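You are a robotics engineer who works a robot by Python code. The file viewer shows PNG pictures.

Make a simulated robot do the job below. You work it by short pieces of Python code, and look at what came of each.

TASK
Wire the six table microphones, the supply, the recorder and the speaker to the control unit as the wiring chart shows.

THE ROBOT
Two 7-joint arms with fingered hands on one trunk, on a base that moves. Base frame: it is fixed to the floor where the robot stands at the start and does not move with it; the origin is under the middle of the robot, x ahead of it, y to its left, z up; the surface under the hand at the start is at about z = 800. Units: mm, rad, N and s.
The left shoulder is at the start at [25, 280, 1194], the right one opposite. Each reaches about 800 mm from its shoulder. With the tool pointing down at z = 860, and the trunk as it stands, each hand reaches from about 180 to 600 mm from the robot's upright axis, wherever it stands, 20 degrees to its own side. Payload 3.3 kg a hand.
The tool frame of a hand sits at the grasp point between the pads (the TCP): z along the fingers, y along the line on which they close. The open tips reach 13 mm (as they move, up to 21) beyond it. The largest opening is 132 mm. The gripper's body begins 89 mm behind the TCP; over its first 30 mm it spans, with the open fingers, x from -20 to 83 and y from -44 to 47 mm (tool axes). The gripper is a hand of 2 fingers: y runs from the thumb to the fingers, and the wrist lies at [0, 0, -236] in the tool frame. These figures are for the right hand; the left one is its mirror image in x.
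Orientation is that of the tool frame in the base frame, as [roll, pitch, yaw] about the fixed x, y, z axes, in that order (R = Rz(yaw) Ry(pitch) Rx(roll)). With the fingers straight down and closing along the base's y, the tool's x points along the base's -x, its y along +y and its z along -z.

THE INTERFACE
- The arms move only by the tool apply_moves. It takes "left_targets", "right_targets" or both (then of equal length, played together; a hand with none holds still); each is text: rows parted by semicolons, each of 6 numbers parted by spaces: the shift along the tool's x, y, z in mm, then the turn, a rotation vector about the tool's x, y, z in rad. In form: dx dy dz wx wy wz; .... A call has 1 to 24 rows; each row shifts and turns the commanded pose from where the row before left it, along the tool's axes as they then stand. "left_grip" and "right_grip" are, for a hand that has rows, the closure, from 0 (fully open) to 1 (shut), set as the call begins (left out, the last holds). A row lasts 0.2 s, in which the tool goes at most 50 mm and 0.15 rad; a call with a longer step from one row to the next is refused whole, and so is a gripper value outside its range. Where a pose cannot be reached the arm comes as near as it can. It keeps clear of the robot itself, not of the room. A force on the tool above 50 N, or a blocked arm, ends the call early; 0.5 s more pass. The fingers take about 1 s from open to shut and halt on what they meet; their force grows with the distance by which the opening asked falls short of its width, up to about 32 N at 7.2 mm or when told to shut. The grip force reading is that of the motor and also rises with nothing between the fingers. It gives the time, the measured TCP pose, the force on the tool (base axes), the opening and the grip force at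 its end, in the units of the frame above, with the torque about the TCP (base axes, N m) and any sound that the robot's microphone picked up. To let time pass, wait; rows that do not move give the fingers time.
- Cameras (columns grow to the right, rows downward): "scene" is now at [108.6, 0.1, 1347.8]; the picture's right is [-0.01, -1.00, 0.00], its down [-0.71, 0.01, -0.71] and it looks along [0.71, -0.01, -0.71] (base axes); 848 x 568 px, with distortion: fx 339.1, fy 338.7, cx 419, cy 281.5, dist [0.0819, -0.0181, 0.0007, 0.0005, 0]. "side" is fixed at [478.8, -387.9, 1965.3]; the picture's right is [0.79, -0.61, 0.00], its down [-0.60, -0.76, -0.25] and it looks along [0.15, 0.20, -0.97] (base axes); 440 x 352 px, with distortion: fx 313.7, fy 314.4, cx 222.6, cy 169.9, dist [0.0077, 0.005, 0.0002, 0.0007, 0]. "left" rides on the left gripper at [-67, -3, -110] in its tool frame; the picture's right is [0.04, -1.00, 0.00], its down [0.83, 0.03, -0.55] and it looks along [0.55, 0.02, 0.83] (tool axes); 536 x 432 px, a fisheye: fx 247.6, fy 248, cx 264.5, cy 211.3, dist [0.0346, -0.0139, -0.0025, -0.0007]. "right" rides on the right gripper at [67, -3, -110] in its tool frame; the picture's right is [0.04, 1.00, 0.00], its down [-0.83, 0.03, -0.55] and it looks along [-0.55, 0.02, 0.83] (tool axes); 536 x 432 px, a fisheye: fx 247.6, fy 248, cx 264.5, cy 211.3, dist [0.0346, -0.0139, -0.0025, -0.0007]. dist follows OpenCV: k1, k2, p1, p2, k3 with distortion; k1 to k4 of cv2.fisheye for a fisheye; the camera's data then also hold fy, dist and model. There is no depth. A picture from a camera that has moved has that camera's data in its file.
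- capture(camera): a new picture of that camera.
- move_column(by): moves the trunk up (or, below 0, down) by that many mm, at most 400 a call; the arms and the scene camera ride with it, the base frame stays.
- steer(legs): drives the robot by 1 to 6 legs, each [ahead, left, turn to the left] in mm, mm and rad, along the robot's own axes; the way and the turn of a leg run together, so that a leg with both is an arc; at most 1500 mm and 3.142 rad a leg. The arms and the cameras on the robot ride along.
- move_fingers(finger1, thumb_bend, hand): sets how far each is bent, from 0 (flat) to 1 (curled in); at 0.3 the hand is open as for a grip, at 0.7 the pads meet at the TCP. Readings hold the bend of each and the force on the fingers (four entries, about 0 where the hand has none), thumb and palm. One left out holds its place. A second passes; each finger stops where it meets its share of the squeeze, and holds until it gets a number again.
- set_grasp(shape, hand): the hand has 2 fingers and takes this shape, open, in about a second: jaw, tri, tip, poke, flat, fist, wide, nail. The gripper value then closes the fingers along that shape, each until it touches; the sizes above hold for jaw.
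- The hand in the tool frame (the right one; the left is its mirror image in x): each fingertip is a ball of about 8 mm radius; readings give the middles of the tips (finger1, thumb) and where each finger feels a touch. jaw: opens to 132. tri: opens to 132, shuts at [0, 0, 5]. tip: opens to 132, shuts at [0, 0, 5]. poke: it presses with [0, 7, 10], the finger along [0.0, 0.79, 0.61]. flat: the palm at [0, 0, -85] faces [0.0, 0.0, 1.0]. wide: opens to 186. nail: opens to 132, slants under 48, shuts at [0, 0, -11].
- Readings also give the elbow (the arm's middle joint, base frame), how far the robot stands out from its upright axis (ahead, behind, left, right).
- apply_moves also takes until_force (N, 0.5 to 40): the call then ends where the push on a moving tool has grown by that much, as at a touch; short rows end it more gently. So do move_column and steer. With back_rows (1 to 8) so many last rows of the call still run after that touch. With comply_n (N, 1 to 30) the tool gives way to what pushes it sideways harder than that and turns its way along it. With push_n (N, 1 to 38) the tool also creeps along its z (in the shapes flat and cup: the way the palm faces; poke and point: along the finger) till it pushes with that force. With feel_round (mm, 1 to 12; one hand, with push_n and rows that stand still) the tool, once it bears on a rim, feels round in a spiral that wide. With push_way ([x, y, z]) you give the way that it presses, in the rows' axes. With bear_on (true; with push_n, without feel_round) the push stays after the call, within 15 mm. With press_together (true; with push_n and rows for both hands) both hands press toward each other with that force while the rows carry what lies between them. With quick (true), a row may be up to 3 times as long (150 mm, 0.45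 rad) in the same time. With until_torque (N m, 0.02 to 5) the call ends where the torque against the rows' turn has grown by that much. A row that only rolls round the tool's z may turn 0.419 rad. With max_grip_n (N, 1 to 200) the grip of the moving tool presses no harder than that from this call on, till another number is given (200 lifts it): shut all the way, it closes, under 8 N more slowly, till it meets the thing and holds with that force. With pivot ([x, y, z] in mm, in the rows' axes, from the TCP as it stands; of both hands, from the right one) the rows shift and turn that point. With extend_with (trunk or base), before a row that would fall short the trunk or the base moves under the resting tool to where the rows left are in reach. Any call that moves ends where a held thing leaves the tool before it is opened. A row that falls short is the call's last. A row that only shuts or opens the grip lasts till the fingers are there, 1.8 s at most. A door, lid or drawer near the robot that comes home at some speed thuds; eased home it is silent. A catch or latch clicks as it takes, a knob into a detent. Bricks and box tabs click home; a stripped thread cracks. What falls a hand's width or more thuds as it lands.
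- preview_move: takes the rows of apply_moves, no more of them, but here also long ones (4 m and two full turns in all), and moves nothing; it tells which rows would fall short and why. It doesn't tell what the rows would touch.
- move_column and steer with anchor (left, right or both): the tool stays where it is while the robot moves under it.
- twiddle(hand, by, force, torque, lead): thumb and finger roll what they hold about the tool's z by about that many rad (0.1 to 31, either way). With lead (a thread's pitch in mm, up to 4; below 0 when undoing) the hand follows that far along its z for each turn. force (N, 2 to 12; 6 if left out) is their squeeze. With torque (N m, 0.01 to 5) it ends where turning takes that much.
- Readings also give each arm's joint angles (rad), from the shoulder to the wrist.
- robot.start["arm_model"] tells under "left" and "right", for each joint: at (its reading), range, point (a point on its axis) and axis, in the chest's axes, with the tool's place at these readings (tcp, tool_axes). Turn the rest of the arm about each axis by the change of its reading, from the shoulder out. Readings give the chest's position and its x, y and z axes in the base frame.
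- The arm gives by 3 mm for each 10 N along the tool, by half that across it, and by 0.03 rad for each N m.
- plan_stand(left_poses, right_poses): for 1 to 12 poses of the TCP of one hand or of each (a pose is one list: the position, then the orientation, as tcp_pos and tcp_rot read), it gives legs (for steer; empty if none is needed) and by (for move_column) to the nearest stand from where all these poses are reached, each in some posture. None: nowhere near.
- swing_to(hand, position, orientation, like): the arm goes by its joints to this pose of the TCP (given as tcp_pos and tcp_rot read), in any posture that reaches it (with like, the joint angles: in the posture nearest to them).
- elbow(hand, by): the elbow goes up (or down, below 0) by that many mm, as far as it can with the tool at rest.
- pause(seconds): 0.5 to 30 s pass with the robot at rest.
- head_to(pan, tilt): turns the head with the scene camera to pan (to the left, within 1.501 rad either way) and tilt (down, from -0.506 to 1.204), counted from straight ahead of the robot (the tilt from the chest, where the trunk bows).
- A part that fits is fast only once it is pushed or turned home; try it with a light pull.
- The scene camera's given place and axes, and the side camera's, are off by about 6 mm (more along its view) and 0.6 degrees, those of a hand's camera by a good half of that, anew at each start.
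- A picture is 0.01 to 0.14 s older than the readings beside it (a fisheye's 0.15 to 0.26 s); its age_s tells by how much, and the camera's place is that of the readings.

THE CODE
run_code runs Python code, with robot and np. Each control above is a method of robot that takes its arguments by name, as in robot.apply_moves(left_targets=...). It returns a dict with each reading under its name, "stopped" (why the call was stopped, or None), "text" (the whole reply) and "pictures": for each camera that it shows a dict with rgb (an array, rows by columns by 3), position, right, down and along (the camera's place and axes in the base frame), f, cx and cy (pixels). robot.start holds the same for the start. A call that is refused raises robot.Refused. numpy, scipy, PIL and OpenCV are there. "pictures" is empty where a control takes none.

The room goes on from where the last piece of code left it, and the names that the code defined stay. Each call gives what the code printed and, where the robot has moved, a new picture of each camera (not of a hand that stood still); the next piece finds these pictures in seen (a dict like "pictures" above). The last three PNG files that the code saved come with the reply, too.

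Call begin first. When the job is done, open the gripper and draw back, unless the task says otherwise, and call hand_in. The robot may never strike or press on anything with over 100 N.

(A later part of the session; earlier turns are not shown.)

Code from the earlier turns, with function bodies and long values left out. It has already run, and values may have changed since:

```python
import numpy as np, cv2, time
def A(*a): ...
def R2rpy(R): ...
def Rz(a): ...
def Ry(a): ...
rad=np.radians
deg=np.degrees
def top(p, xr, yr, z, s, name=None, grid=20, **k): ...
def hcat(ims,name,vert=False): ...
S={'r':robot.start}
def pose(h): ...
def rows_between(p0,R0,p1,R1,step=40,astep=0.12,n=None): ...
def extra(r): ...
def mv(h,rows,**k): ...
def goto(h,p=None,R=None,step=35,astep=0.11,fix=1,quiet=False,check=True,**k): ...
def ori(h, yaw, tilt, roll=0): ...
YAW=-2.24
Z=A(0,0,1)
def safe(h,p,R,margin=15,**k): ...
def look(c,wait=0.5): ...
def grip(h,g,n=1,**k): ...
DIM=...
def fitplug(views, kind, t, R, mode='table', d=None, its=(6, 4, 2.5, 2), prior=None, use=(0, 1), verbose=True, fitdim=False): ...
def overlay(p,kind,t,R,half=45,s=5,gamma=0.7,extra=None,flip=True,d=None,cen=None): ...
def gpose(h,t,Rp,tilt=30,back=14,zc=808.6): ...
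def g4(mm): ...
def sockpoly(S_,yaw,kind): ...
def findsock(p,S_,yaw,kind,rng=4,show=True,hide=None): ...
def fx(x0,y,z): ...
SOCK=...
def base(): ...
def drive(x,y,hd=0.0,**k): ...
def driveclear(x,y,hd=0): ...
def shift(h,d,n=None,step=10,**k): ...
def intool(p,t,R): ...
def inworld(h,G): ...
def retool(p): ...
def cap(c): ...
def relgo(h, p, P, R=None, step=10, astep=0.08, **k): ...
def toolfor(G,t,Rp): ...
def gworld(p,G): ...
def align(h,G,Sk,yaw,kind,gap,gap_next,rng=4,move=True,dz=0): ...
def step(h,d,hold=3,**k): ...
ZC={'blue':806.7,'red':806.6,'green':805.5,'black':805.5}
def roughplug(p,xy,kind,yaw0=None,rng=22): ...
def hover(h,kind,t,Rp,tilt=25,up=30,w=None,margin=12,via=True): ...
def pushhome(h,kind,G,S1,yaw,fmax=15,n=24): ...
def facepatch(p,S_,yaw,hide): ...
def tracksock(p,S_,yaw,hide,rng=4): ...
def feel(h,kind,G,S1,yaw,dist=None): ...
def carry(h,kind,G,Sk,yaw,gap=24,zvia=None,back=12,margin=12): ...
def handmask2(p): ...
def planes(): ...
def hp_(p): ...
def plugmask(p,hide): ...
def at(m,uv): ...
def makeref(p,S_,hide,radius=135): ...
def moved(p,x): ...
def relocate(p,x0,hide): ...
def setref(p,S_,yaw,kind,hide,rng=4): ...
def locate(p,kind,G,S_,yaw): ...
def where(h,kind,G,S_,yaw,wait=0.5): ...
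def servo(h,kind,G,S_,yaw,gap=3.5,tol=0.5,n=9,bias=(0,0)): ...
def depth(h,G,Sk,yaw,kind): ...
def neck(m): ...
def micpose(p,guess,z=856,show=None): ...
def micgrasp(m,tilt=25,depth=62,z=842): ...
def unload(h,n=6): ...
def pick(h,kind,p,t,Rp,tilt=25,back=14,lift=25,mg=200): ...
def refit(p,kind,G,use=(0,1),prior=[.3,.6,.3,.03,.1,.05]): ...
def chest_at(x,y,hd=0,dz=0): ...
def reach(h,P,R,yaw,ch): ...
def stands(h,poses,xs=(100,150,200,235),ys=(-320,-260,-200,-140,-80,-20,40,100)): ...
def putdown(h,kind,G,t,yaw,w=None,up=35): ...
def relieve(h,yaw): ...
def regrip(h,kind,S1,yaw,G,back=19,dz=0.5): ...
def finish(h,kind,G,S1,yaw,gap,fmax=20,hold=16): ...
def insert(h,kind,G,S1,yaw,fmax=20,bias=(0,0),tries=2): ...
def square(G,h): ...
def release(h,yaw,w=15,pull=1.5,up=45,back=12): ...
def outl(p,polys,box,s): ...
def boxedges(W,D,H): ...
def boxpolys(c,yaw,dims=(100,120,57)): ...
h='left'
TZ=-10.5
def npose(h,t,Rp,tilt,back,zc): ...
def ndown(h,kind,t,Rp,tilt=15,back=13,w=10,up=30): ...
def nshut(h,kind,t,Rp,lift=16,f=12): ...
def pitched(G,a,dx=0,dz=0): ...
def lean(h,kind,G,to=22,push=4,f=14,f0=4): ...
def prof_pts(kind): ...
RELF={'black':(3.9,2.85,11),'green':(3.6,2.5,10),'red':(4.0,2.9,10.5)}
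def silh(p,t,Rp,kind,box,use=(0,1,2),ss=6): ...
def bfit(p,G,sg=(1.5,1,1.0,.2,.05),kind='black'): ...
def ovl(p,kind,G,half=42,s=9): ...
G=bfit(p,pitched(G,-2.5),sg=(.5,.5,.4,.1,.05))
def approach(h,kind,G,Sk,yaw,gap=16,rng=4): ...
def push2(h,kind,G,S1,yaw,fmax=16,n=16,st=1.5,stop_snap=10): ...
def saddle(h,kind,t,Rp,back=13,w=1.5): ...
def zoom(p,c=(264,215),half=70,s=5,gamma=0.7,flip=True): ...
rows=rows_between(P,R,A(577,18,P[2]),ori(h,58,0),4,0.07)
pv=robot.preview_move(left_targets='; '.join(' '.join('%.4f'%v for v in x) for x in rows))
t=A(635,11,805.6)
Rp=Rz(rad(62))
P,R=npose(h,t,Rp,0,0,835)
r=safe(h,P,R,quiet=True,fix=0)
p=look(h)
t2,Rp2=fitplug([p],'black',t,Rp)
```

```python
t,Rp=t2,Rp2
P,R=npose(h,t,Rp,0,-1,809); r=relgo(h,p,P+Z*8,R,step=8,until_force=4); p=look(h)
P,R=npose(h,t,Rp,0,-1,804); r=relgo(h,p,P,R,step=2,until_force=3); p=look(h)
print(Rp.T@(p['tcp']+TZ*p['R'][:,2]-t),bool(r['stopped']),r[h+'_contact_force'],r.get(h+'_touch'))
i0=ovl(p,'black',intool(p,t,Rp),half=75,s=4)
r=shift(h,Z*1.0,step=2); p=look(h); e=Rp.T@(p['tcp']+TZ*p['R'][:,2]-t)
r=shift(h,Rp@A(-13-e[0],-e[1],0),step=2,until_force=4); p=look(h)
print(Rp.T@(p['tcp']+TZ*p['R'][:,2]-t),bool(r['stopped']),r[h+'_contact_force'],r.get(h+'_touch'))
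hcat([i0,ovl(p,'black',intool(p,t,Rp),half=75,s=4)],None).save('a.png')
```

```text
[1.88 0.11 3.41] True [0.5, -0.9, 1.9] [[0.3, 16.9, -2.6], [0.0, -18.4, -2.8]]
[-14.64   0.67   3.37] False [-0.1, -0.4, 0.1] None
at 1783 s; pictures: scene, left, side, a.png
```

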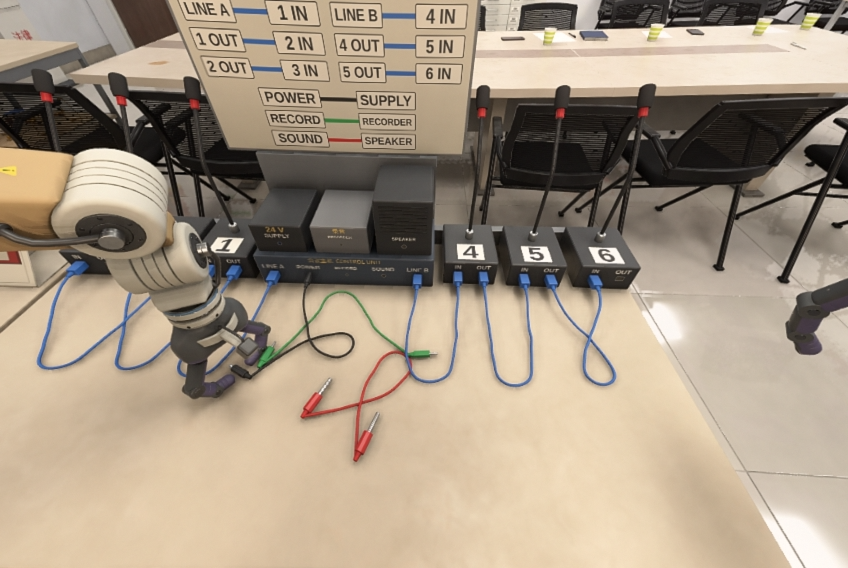

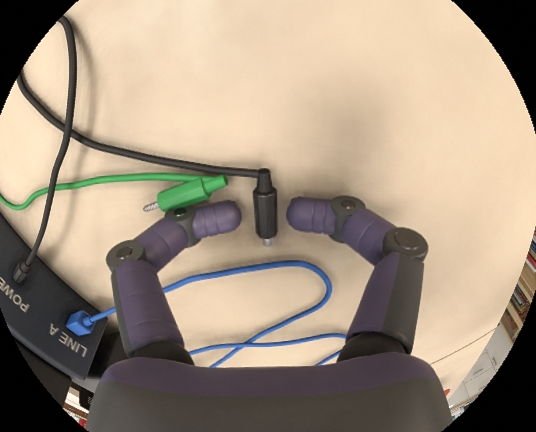

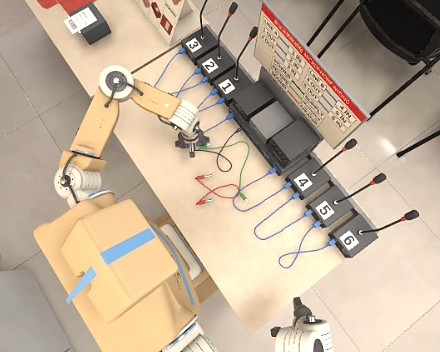

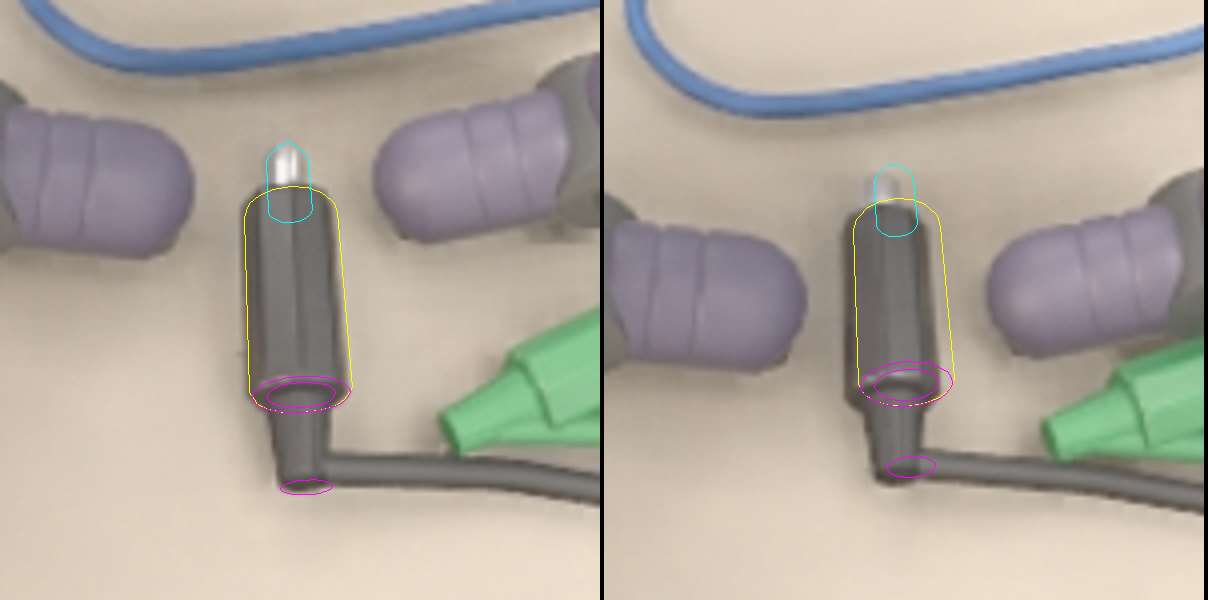

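```python
def nshut2(h,f=14,lift=16):
    r=shift(h,-Z*4,step=1.5,until_force=2)
    r=grip(h,1.0,n=6,push_n=3,max_grip_n=5); print(' shut',r[h+'_opening'],r[h+'_gripper_force'],r[h+'_fingertips'],r.get(h+'_touch'))
    r=shift(h,Z*lift,step=8); extra(r)
    if r['stopped']: raise RuntimeError('lost it')
    r=grip(h,1.0,n=3,max_grip_n=f); p=look(h); print(' firm',r[h+'_opening'],r[h+'_gripper_force'],r[h+'_fingertips'],r.get(h+'_touch'))
    return p
r=shift(h,Rp@A(0,0.8,0),step=2)
p=nshut2(h)
G0=(A(-13.5,-1.3,-9),G[1]@Ry(rad(0)))
print(G[0],deg(R2rpy(G[1])))
Rt=p['R'].T@Rp; G0=(A(13.5*np.sign(Rt[0,0]),-1.0,-9),Rt); print(deg(R2rpy(Rt)))
G=bfit(p,G0)
ovl(p,'black',G,half=60,s=6).save('a.png')
```

```text
shut 9.4 4.9 [[0.2, 11.3, -12.1], [-0.1, -13.0, -12.1]] [[0.0, 7.2, -8.6], [0.0, -9.4, -8.6]]
 firm 6.3 13.7 [[0.9, 10.3, -11.3], [0.7, -11.4, -11.5]] [[-0.7, 4.3, -10.9], [0.0, -7.0, -11.2]]
[13.79 -1.82 -3.98] [-179.91  -13.12   -1.64]
[179.59  -0.02  -0.03]
 bfit [ 11.24  -1.26 -10.37] [179.59  -1.89  -0.19] rms 0.69 n 462 axis at pinch [  0.    -1.23 -10.74]
at 1789 s; pictures: scene, left, side, a.png
```

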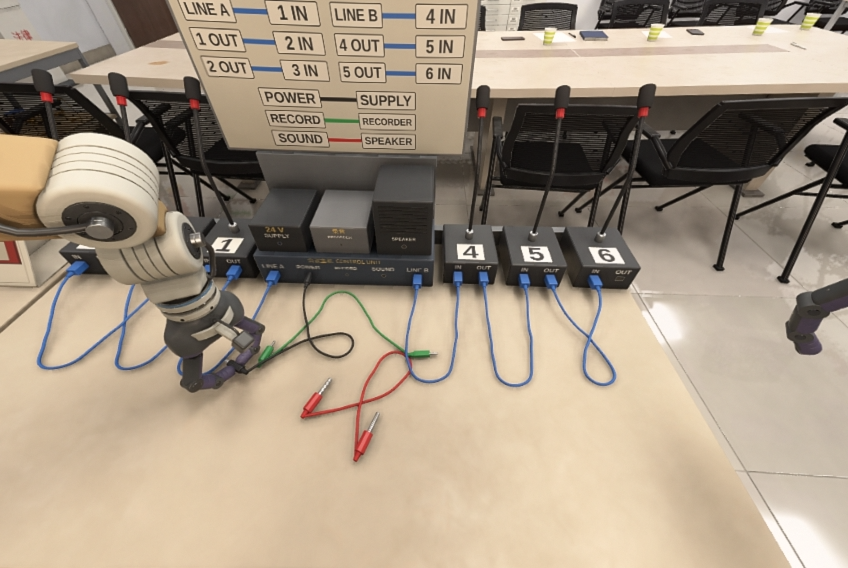

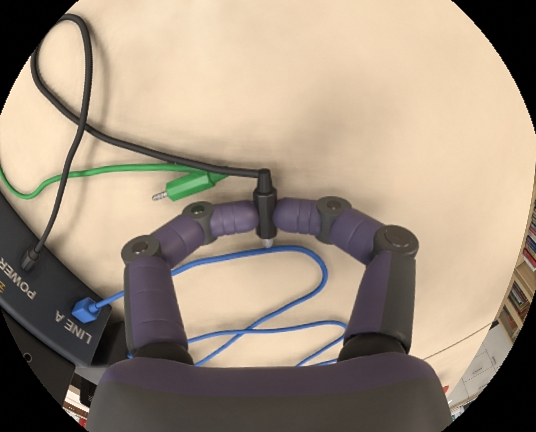

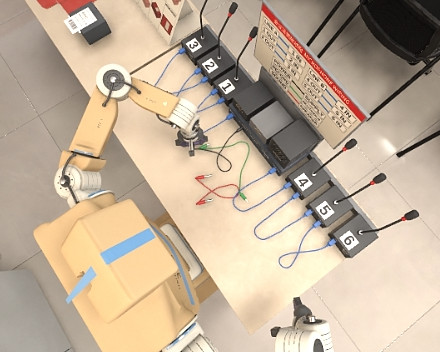

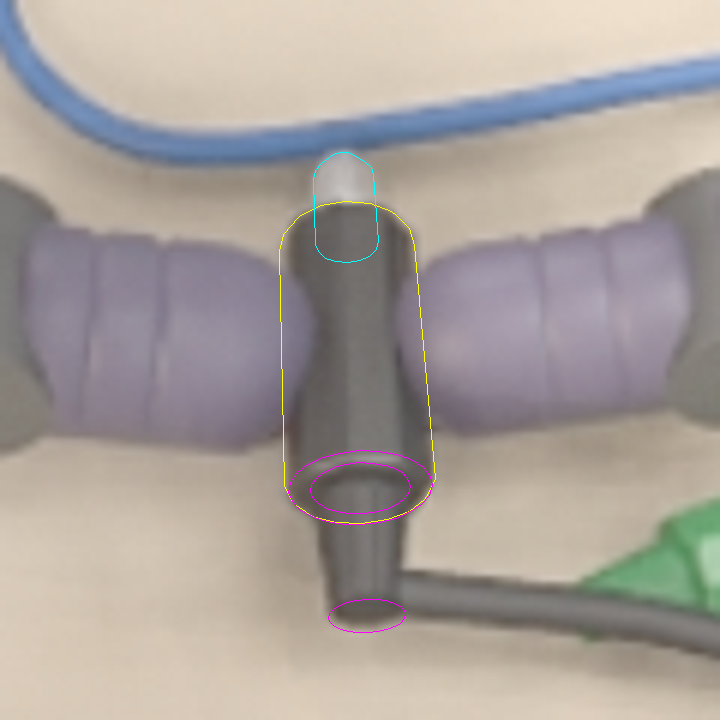

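```python
P,R=pose(h); r=goto(h,A(603,12,P[2]),ori(h,66,0),step=10,quiet=True,fix=0); extra(r)
p=look(h); i0=zoom(p,half=100,s=3)
p=lean(h,'black',G,to=24)
G=bfit(p,pitched(G,12,dz=-1.0))
hcat([i0,ovl(p,'black',G,half=60,s=6)],None).save('a.png')
```

```text
touch [602.1, 12.0, 796.4] True
 light 8.1 4.1 [[0.7, 4.3, -10.0], [-0.3, -8.9, -9.2]]
 leaned [1.1, -0.2, 3.9] 8.6 3.7 [[0.1, 5.7, -10.9], [-2.3, -6.9, -9.9]] [[0.4, 9.5, -11.6], [0.2, -13.4, -12.2]]
 firm 7.5 14.0 [[0.7, 5.2, -9.8], [-1.2, -6.8, -10.4]] [[0.4, 9.5, -11.6], [-0.6, -11.7, -12.2]]
 up 6.5 13.4 [[-0.2, 4.9, -10.2], [0.1, -6.6, -10.7]] [[0.4, 9.5, -11.6], [-0.6, -11.7, -12.2]]
 bfit [11.07 -1.92 -7.07] [-179.97  -13.6    -1.99] rms 0.93 n 368 axis at pinch [ 0.   -1.54 -9.75]
at 1800 s; pictures: scene, left, side, a.png
```

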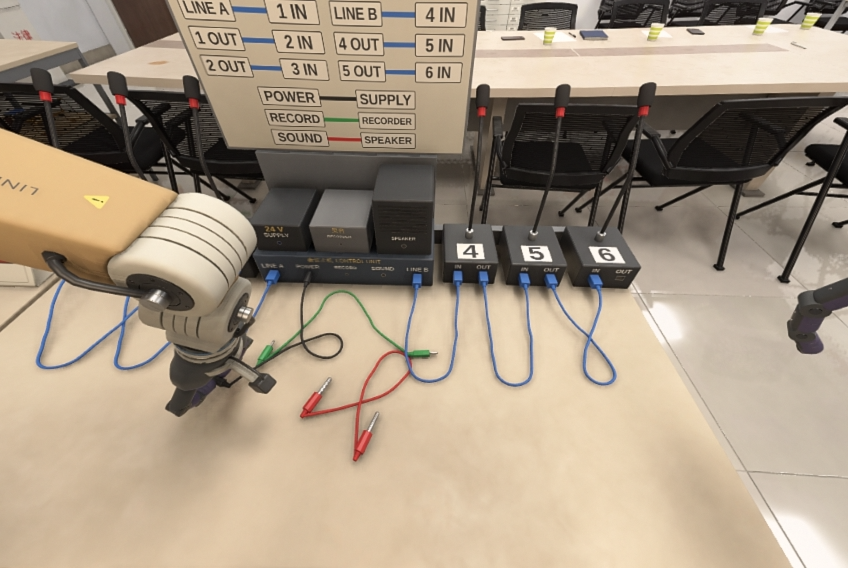

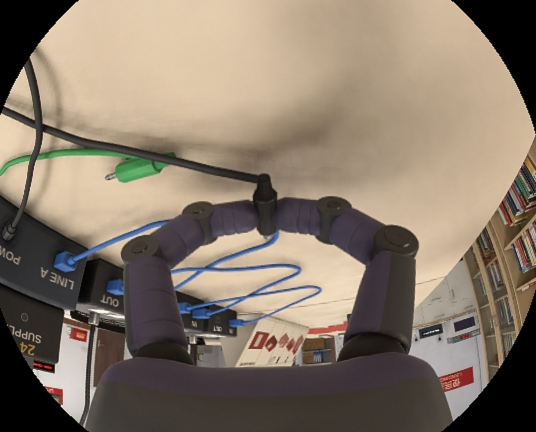

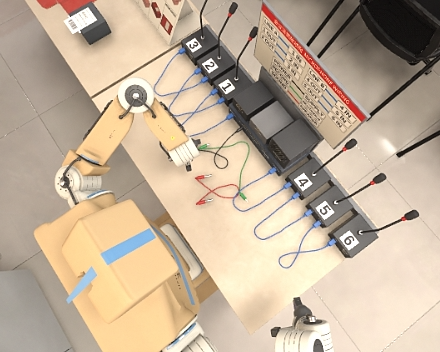

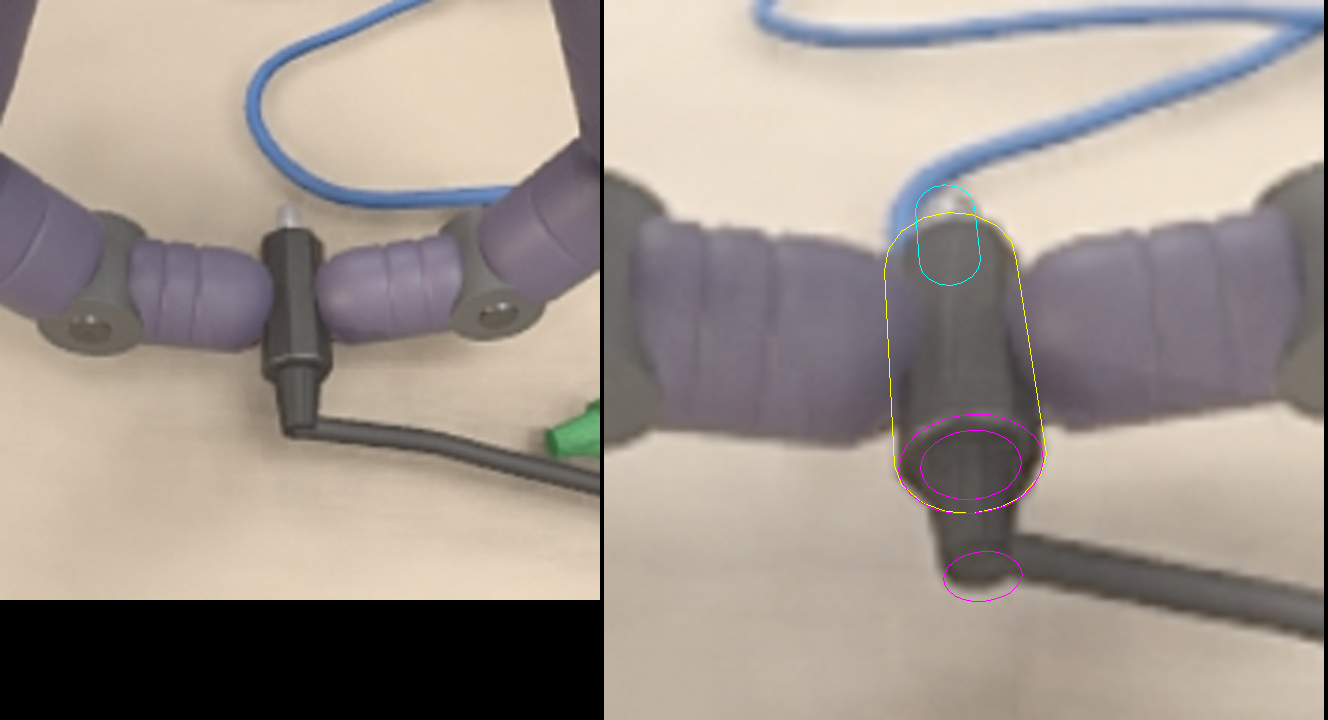

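```python
RELF['black']=(3.9,2.85,10.3)
P,R=toolfor(G,A(690,-30,875),Rz(rad(YAW)))
P0,R0=pose(h); r=shift(h,Z*25,step=10)
r=safe(h,P,R,step=10,astep=0.07,fix=0,quiet=True); extra(r); p=look(h); print(S['r'][h+'_opening'],S['r'][h+'_gripper_force'],S['r'][h+'_contact_force'])
ims=[]
for a in (0,3.5,7):
    Gk=bfit(p,pitched(G,a),sg=(1.5,1,1.0,.004,.05)); ims.append(ovl(p,'black',Gk,half=38,s=7))
hcat(ims,None).save('a.png')
```

```text
6.5 13.5 [0.3, -0.1, 0.3]
 bfit [11.68 -1.49 -5.67] [179.79 -13.66  -0.97] rms 0.76 n 406 axis at pinch [ 0.   -1.3  -8.51]
 bfit [10.06 -1.53 -7.28] [179.71 -16.82  -0.9 ] rms 0.76 n 404 axis at pinch [  0.    -1.37 -10.32]
 bfit [ 8.3  -1.56 -9.1 ] [179.61 -20.17  -0.8 ] rms 0.82 n 393 axis at pinch [  0.    -1.45 -12.14]
at 1805 s; pictures: scene, left, side, a.png
```

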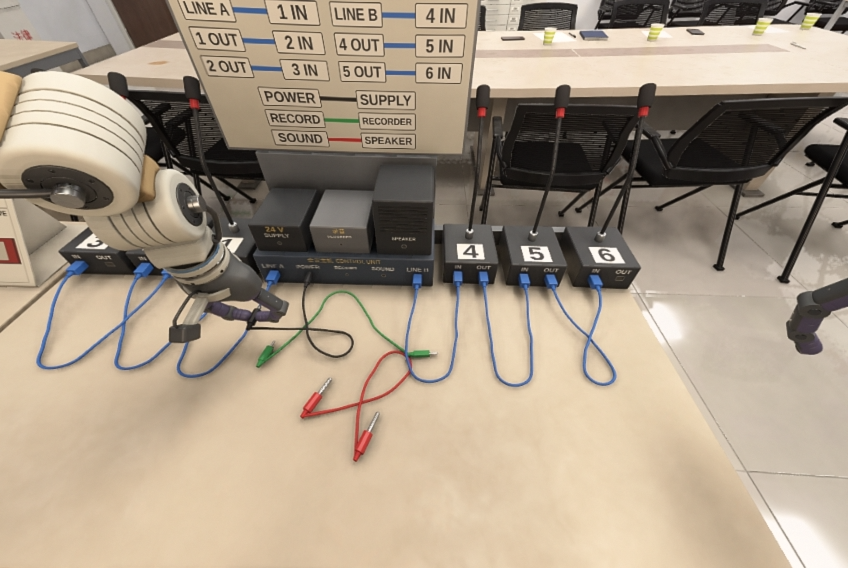

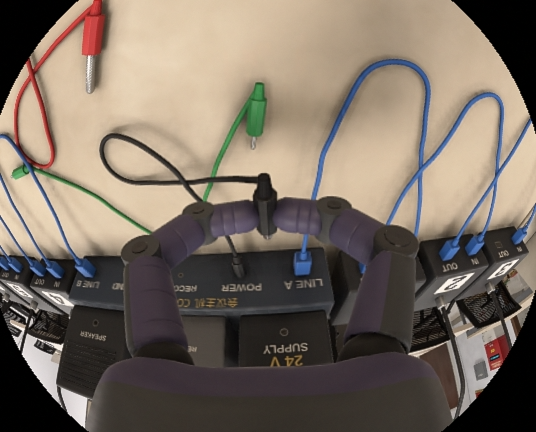

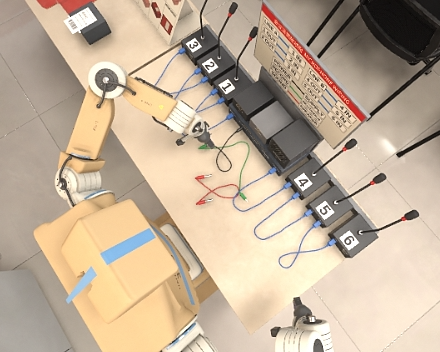

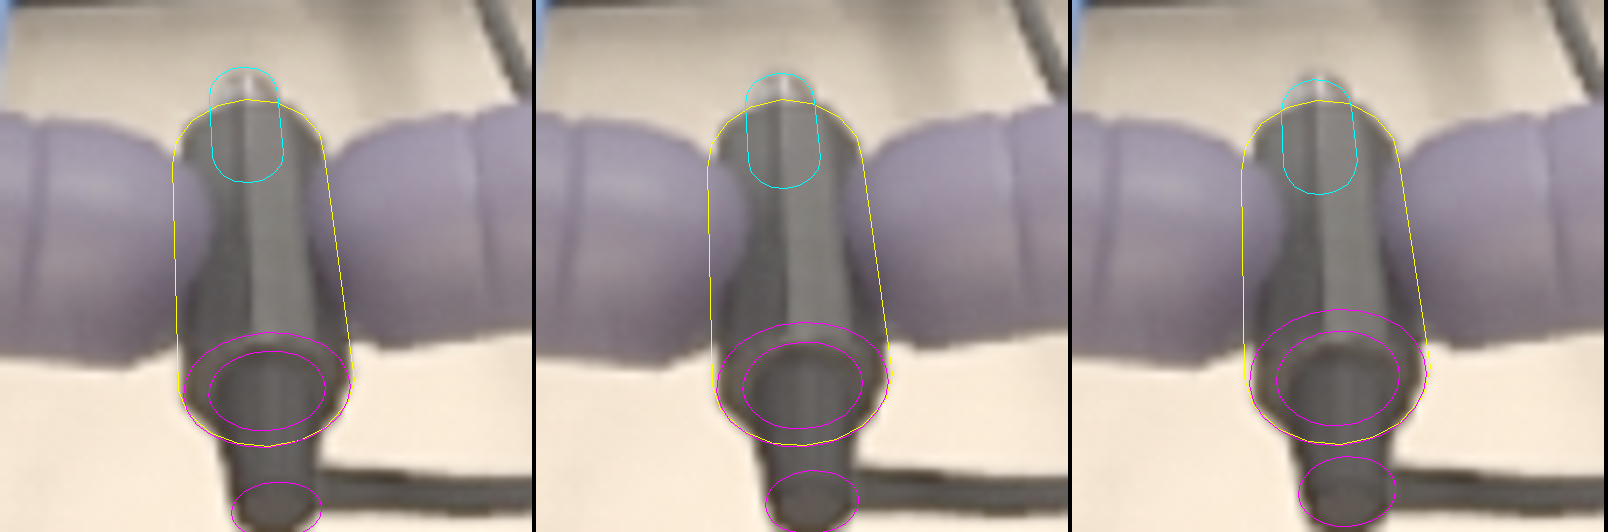

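```python
G=bfit(p,pitched(G,1.3),sg=(1.5,1,1.0,.004,.05))
p,S1,im=approach(h,'black',G,SOCK['SUPPLY']+A(0,0,1),YAW,gap=22)
print(S1); hcat([im,ovl(p,'black',G,half=70,s=5)],None).save('a.png')
```

```text
bfit [11.12 -1.51 -6.2 ] [179.76 -14.83  -0.96] rms 0.77 n 405 axis at pinch [ 0.   -1.33 -9.14]
 socket off dy 3.1 dz 1.3 score 45.0 n 20
 q [2.044, 0.314, -2.178, 1.262, -1.072, 0.305, 0.927] [(127, 'palm', 'speaker'), (156, 'f2', 'neck1')]
[832.13 -29.9  893.3 ]
at 1811 s; pictures: scene, left, side, a.png
```

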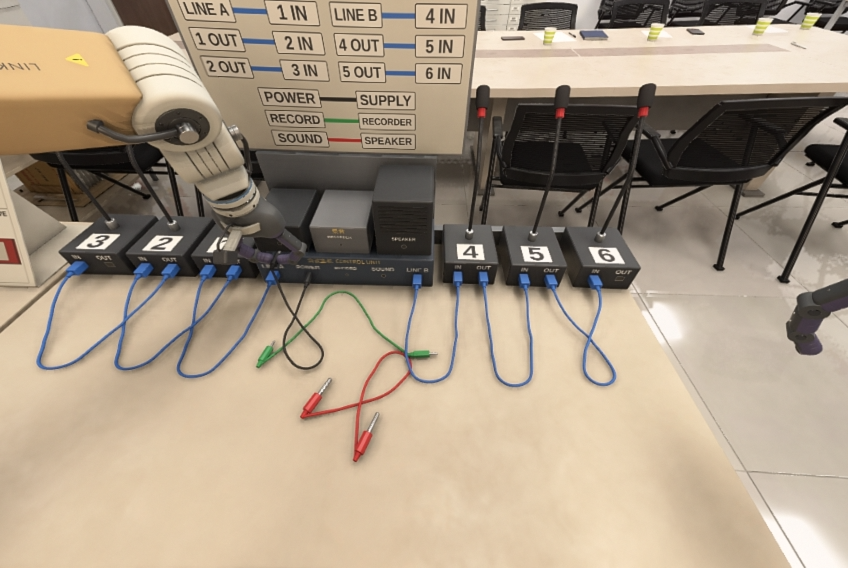

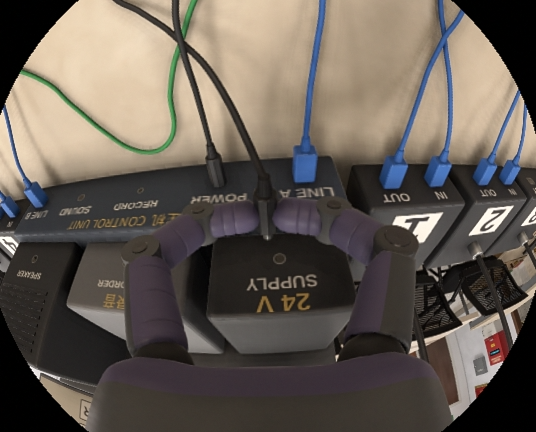

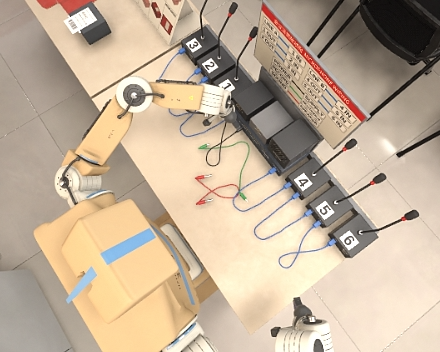

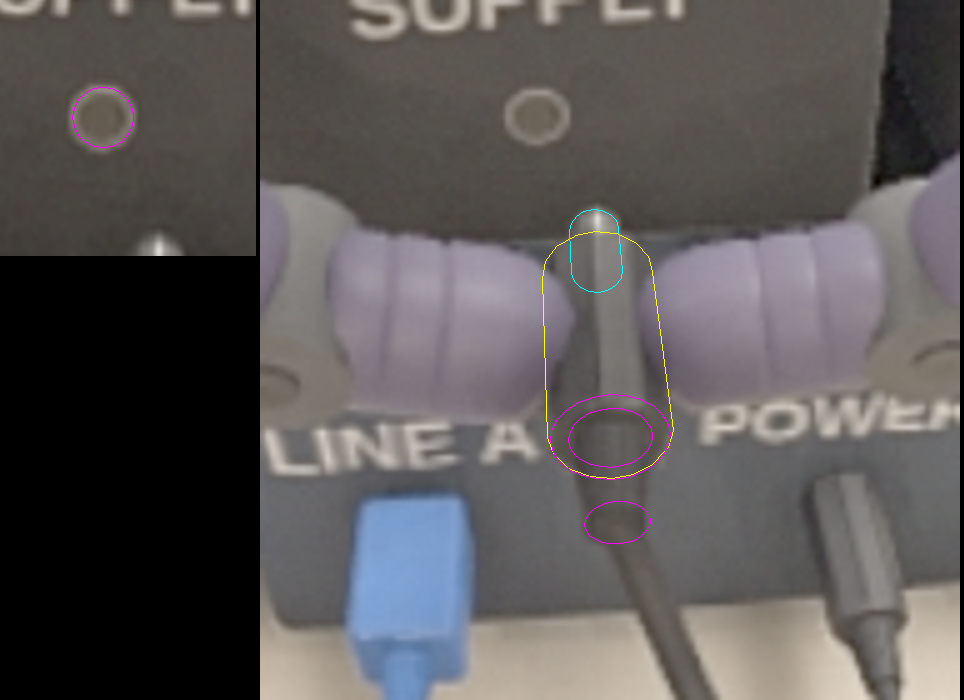

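```python
def touchface(h,kind,G,S1,yaw,side=7,gap=7):
    Rs=Rz(rad(yaw)); p,S2,e,im=servo(h,kind,G,S1,yaw,gap=gap,tol=1.5,bias=(-side,0),n=4)
    r=shift(h,Rs[:,0]*(gap+7),step=1.2,until_force=1.8); p,S2,e,sc=where(h,kind,G,S1,yaw)
    print(' touch e',e,bool(r['stopped']),S['r'][h+'_contact_force'],sc); return p,S2,e,bool(r['stopped'])
p,S2,e,st=touchface(h,'black',G,S1,YAW)
ovl(p,'black',G,half=60,s=6).save('a.png')
```

```text
servo (21.4 -1.2 1.5 c1.00) (6.2 -0.7 0.1 c0.91)
 touch e [ 1.64  7.42 -0.85] True [-1.4, -0.6, -0.6] 0.8985110314773177
at 1816 s; pictures: scene, left, side, a.png
```

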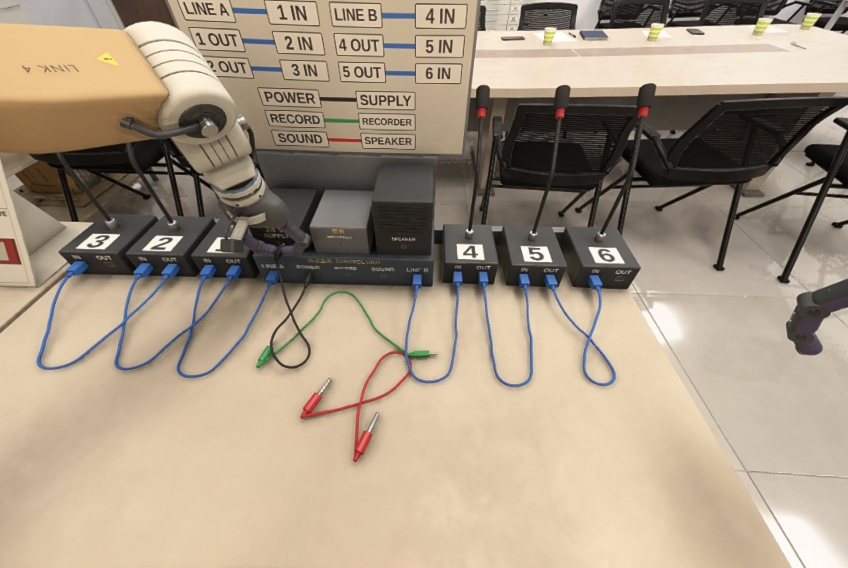

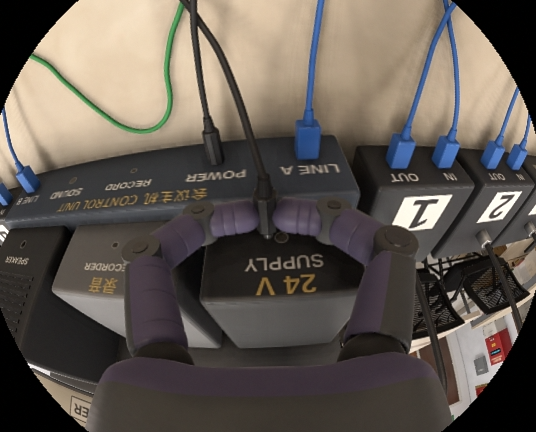

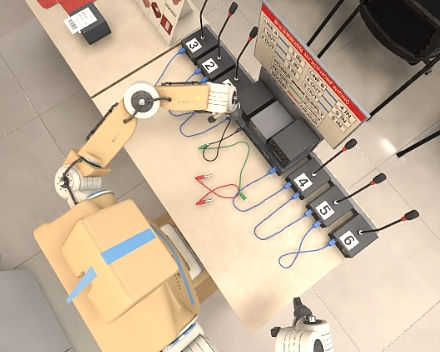

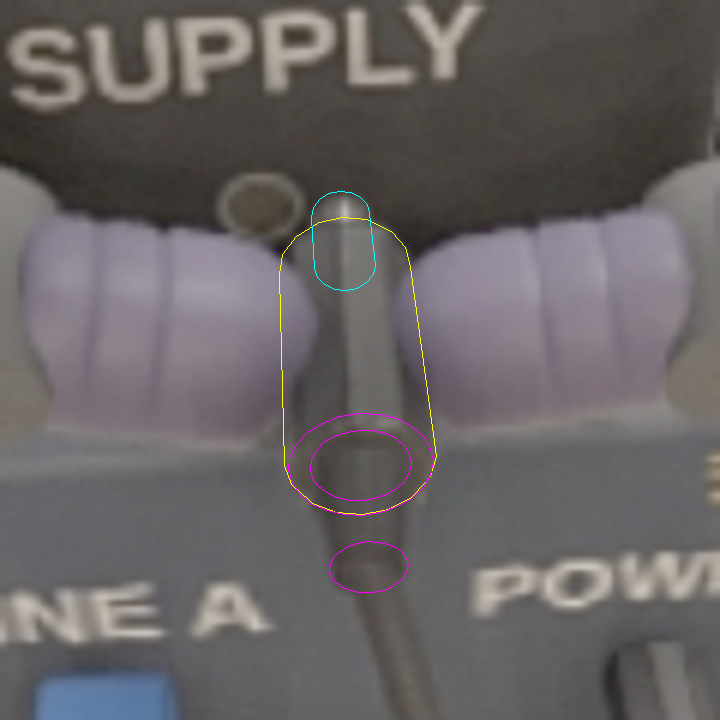

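```python
def fixdepth(h,kind,G,p,S2,e,yaw,back=9):
    u=Rz(rad(yaw))[:,0]; ray=S2-p['position']; Sn=S2-ray*(e[0]/(ray@u)); print(' socket',S2,'->',Sn)
    shift(h,-u*back,step=3); p=look(h); t,Rp=gworld(p,G); S1,im=setref(p,Sn,yaw,kind,(kind,t,Rp),rng=3); return S1,im
S1,im0=fixdepth(h,'black',G,p,S2,e,YAW)
p,S2,e,im1=servo(h,'black',G,S1,YAW,gap=3,tol=.45)
hcat([im0,im1],None).save('a.png'); print(e)
```

```text
socket [832.13 -29.9  893.3 ] -> [830.5  -29.9  894.47]
 socket off dy 0.9 dz 0.1 score 44.9 n 20
 servo (9.0 8.7 0.6 c0.99) (3.3 1.1 0.4 c0.93) (3.9 -1.2 0.6 c0.94) (3.3 0.8 0.9 c0.93) (3.3 -0.6 0.4 c0.93) (3.7 0.2 -0.4 c0.91)
[ 3.68  0.23 -0.42]
at 1823 s; pictures: scene, left, side, a.png
```

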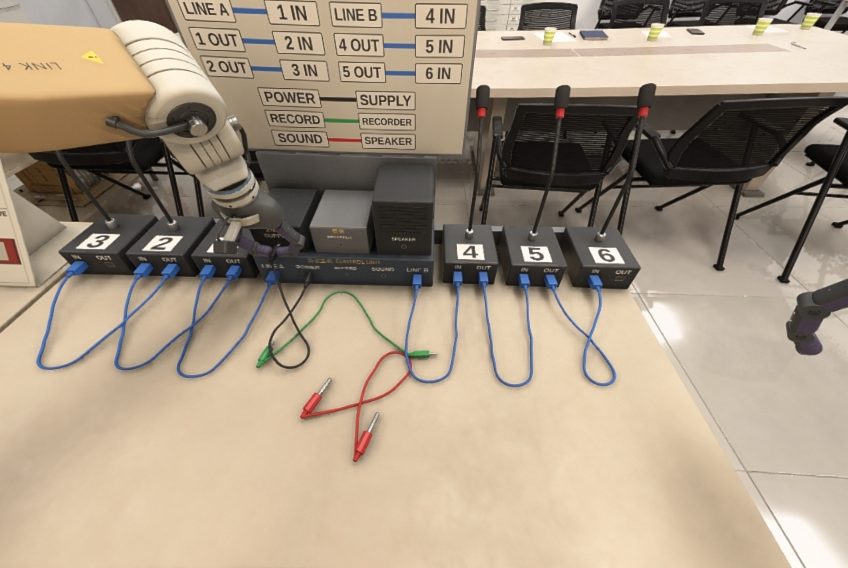

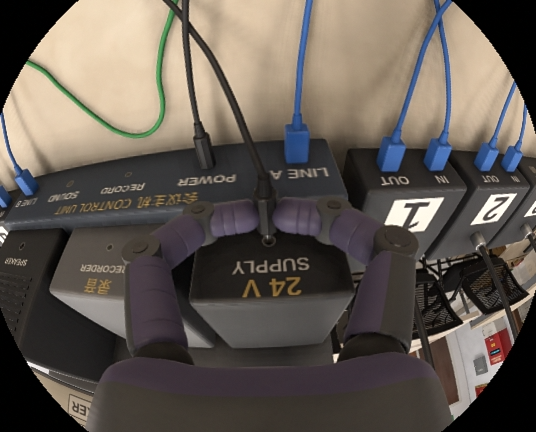

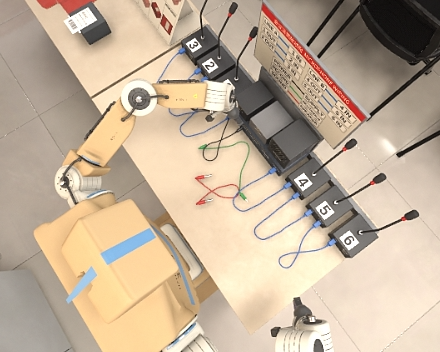

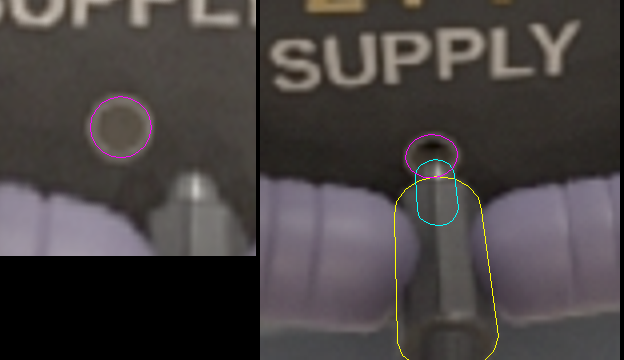

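```python
e,im=feel(h,'black',G,S1,YAW,dist=9); print(e)
snap=False
if e[0]<-2:
    snap,p=push2(h,'black',G,S1,YAW,fmax=15,n=10)
else: p=look(h)
print(snap); hcat([im,ovl(p,'black',G,half=60,s=6)],None).save('a.png')
```

```text
feel: tip->socket [-3.08  0.35 -0.54] c0.91 [-0.9, -0.7, -1.7] True
[-3.08  0.35 -0.54]
 push 6.3(0.4,-1.0):-2,-1,-1 | 5.9(0.4,-0.8):-5,-1,0 | 4.7(0.3,-1.0):-7,-0,0 | 3.1(0.3,-0.2):-8,-0,1 | 2.7(0.5,-0.6):-10,0,-0 | -0.4(0.4,-0.4):-7,-0,1 heard: snap | -1.5(0.4,-0.5):-7,-1,0 | -2.0(0.4,-0.4):-13,-2,0 5.2 13.8 [[1.3, 3.9, -9.7], [1.8, -7.5, -8.4]]
True
at 1833 s; pictures: scene, left, side, a.png
```

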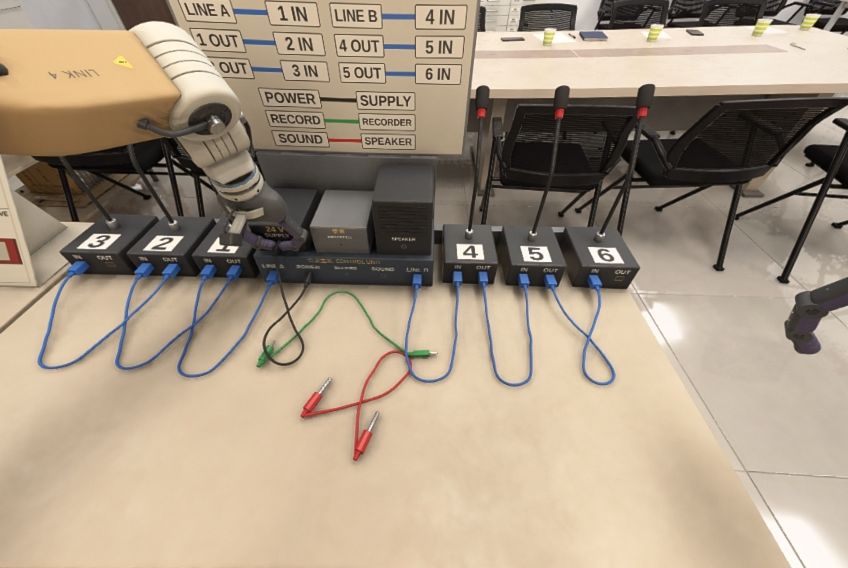

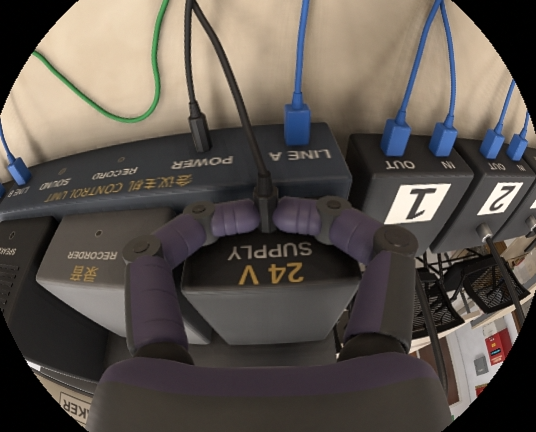

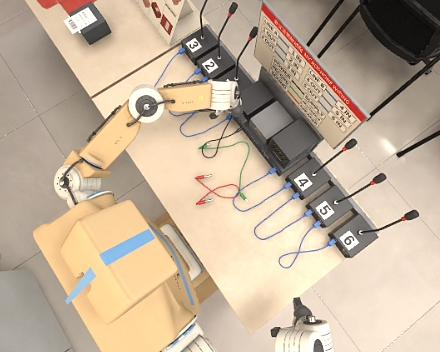

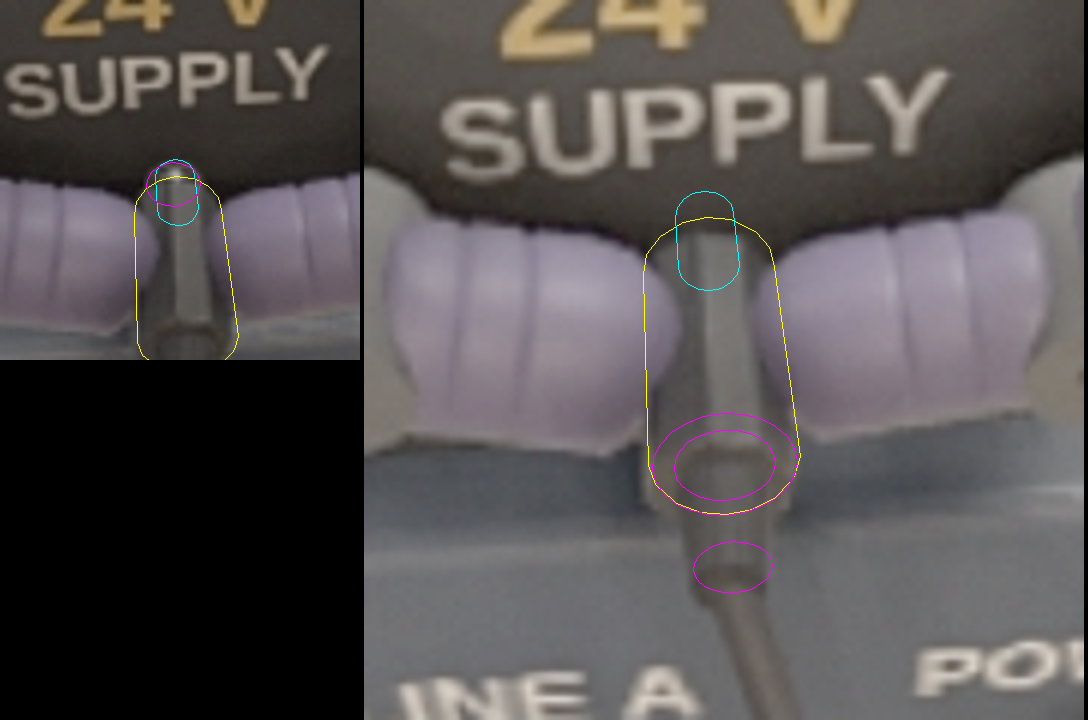

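```python
r=release(h,YAW,w=9,up=35,back=25)
p=look(h); i0=zoom(p,c=(264,180),half=80,s=4)
r=safe(h,A(700,-120,915),ori(h,0,5),quiet=True,fix=0); p=look(h)
i1=top(p,(480,830),(-340,60),804,2.4,None,20)
hcat([i0,i1],None).save('a.png')
```

```text
pull [-13.05  -6.18   1.43   4.6 ]
at 1842 s; pictures: scene, left, side, a.png
```

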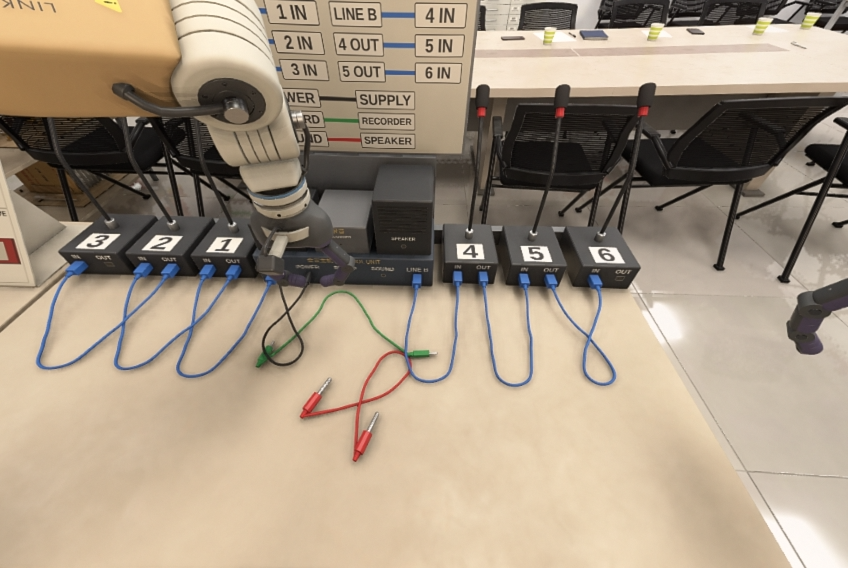

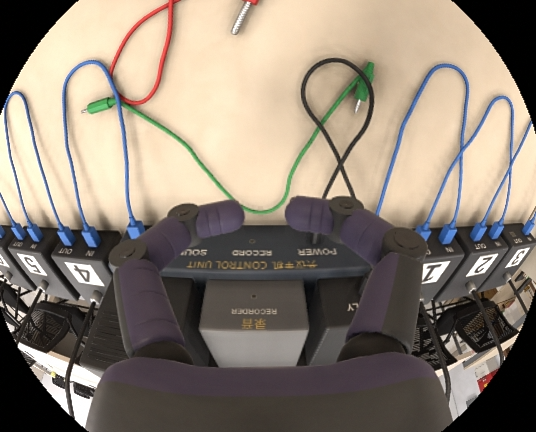

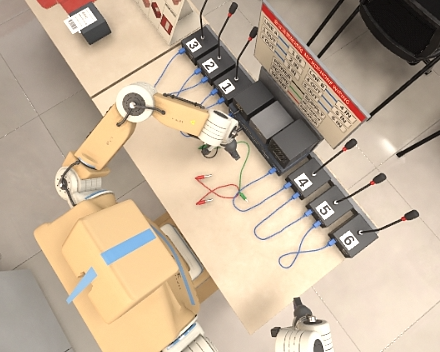

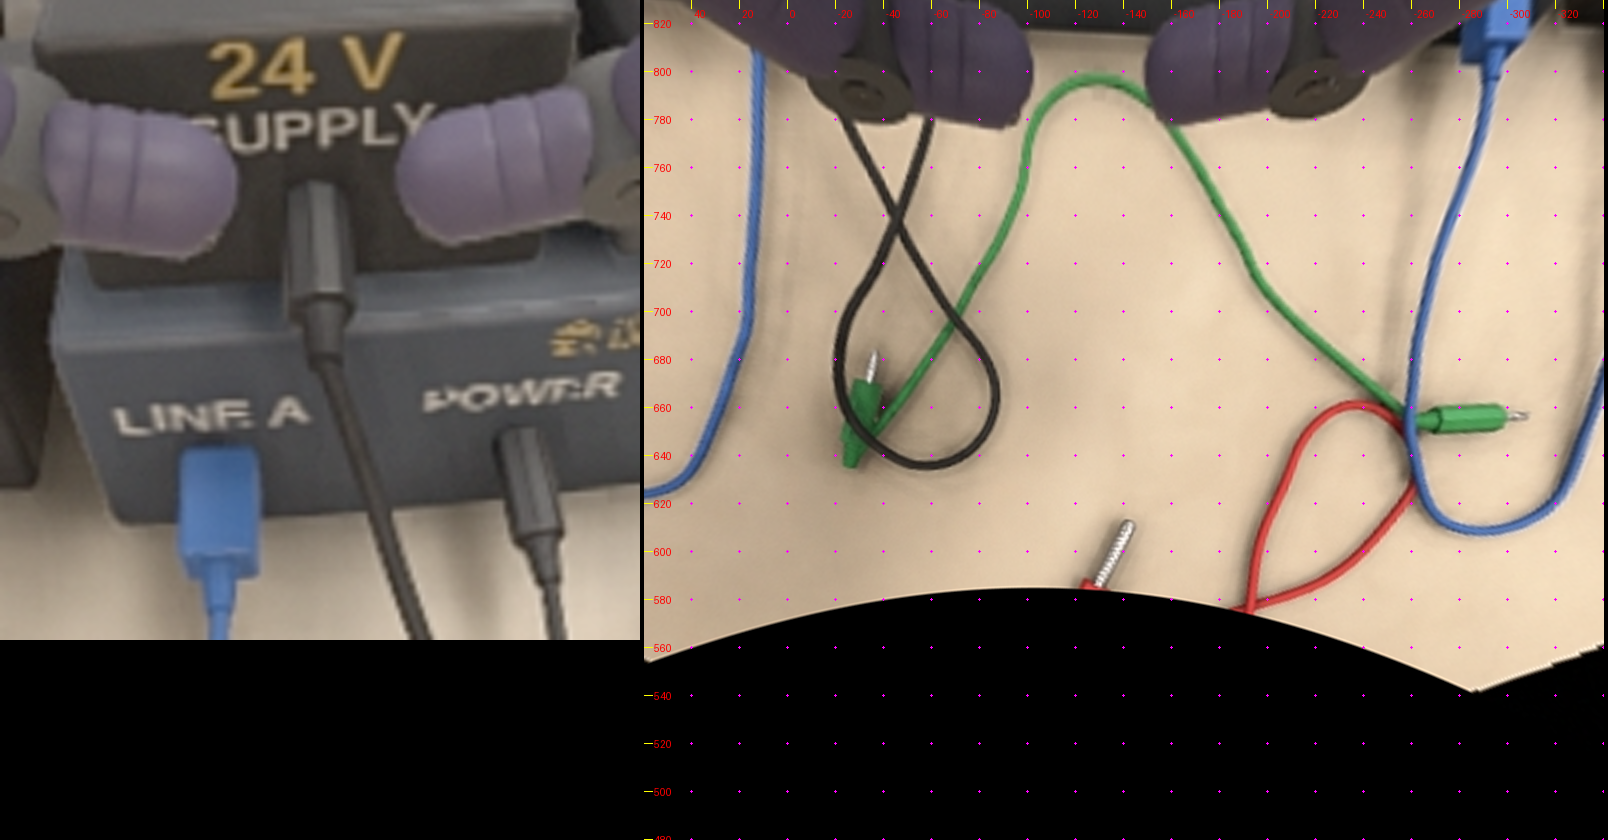

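```python
def hoverfit(h,kind,t,Rp,w=8,ahead=2,z=836,rough=False):
    P,R=npose(h,t,Rp,0,-ahead,z); r=safe(h,P,R,quiet=True,fix=0,grip=g4(w)); extra(r); p=look(h)
    if rough: t,Rp=roughplug(p,(t-Rp[:,0]*DIM[kind][0]/2)[:2],kind,yaw0=deg(np.arctan2(Rp[1,0],Rp[0,0])),rng=12)
    else: t,Rp=fitplug([p],kind,t,Rp)
    return p,t,Rp
def saddle(h,kind,p,t,Rp,back=13):
    P,R=npose(h,t,Rp,0,back,ZC[kind]+17); r=relgo(h,p,P,R,step=6,until_force=3); p=look(h)
    P,R=npose(h,t,Rp,0,back,ZC[kind]+2); r=relgo(h,p,P,R,step=1.5,until_force=2); p=look(h)
    print(' saddle',Rp.T@(p['tcp']+TZ*p['R'][:,2]-t),bool(r['stopped']),r[h+'_contact_force'],r.get(h+'_touch'),r[h+'_opening'])
    return p
def slide(h,xy,yaw,push=2.5,st=5,ast=0.07):
    P,R=pose(h); rows=rows_between(P,R,A(xy[0],xy[1],P[2]),ori(h,yaw,0),st,ast)
    for i in range(0,len(rows),24):
        r=mv(h,rows[i:i+24],push_n=push); extra(r)
        if r['stopped']: break
    print(' slid',r[h+'_tcp_pos'],r[h+'_contact_force'],r.get(h+'_touch'),r[h+'_joint angles']); return r
p,t,Rp=hoverfit(h,'red',A(587,-130,ZC['red']),Rz(rad(-25)),rough=True)
i0=ovl(p,'red',intool(p,t,Rp),half=60,s=4)
p=saddle(h,'red',p,t,Rp)
hcat([i0,zoom(p,half=80,s=3)],None).save('a.png')
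```

```text
fit red t [ 588.21 -129.54  806.6 ] rpy [ -0.    -0.   -26.65] n [92] med 0.27 
 saddle [-12.85   1.05   7.23] True [-0.9, -0.4, 0.2] [[0.9, 5.9, -7.2], None] 8.8
at 1849 s; pictures: scene, left, side, a.png
```

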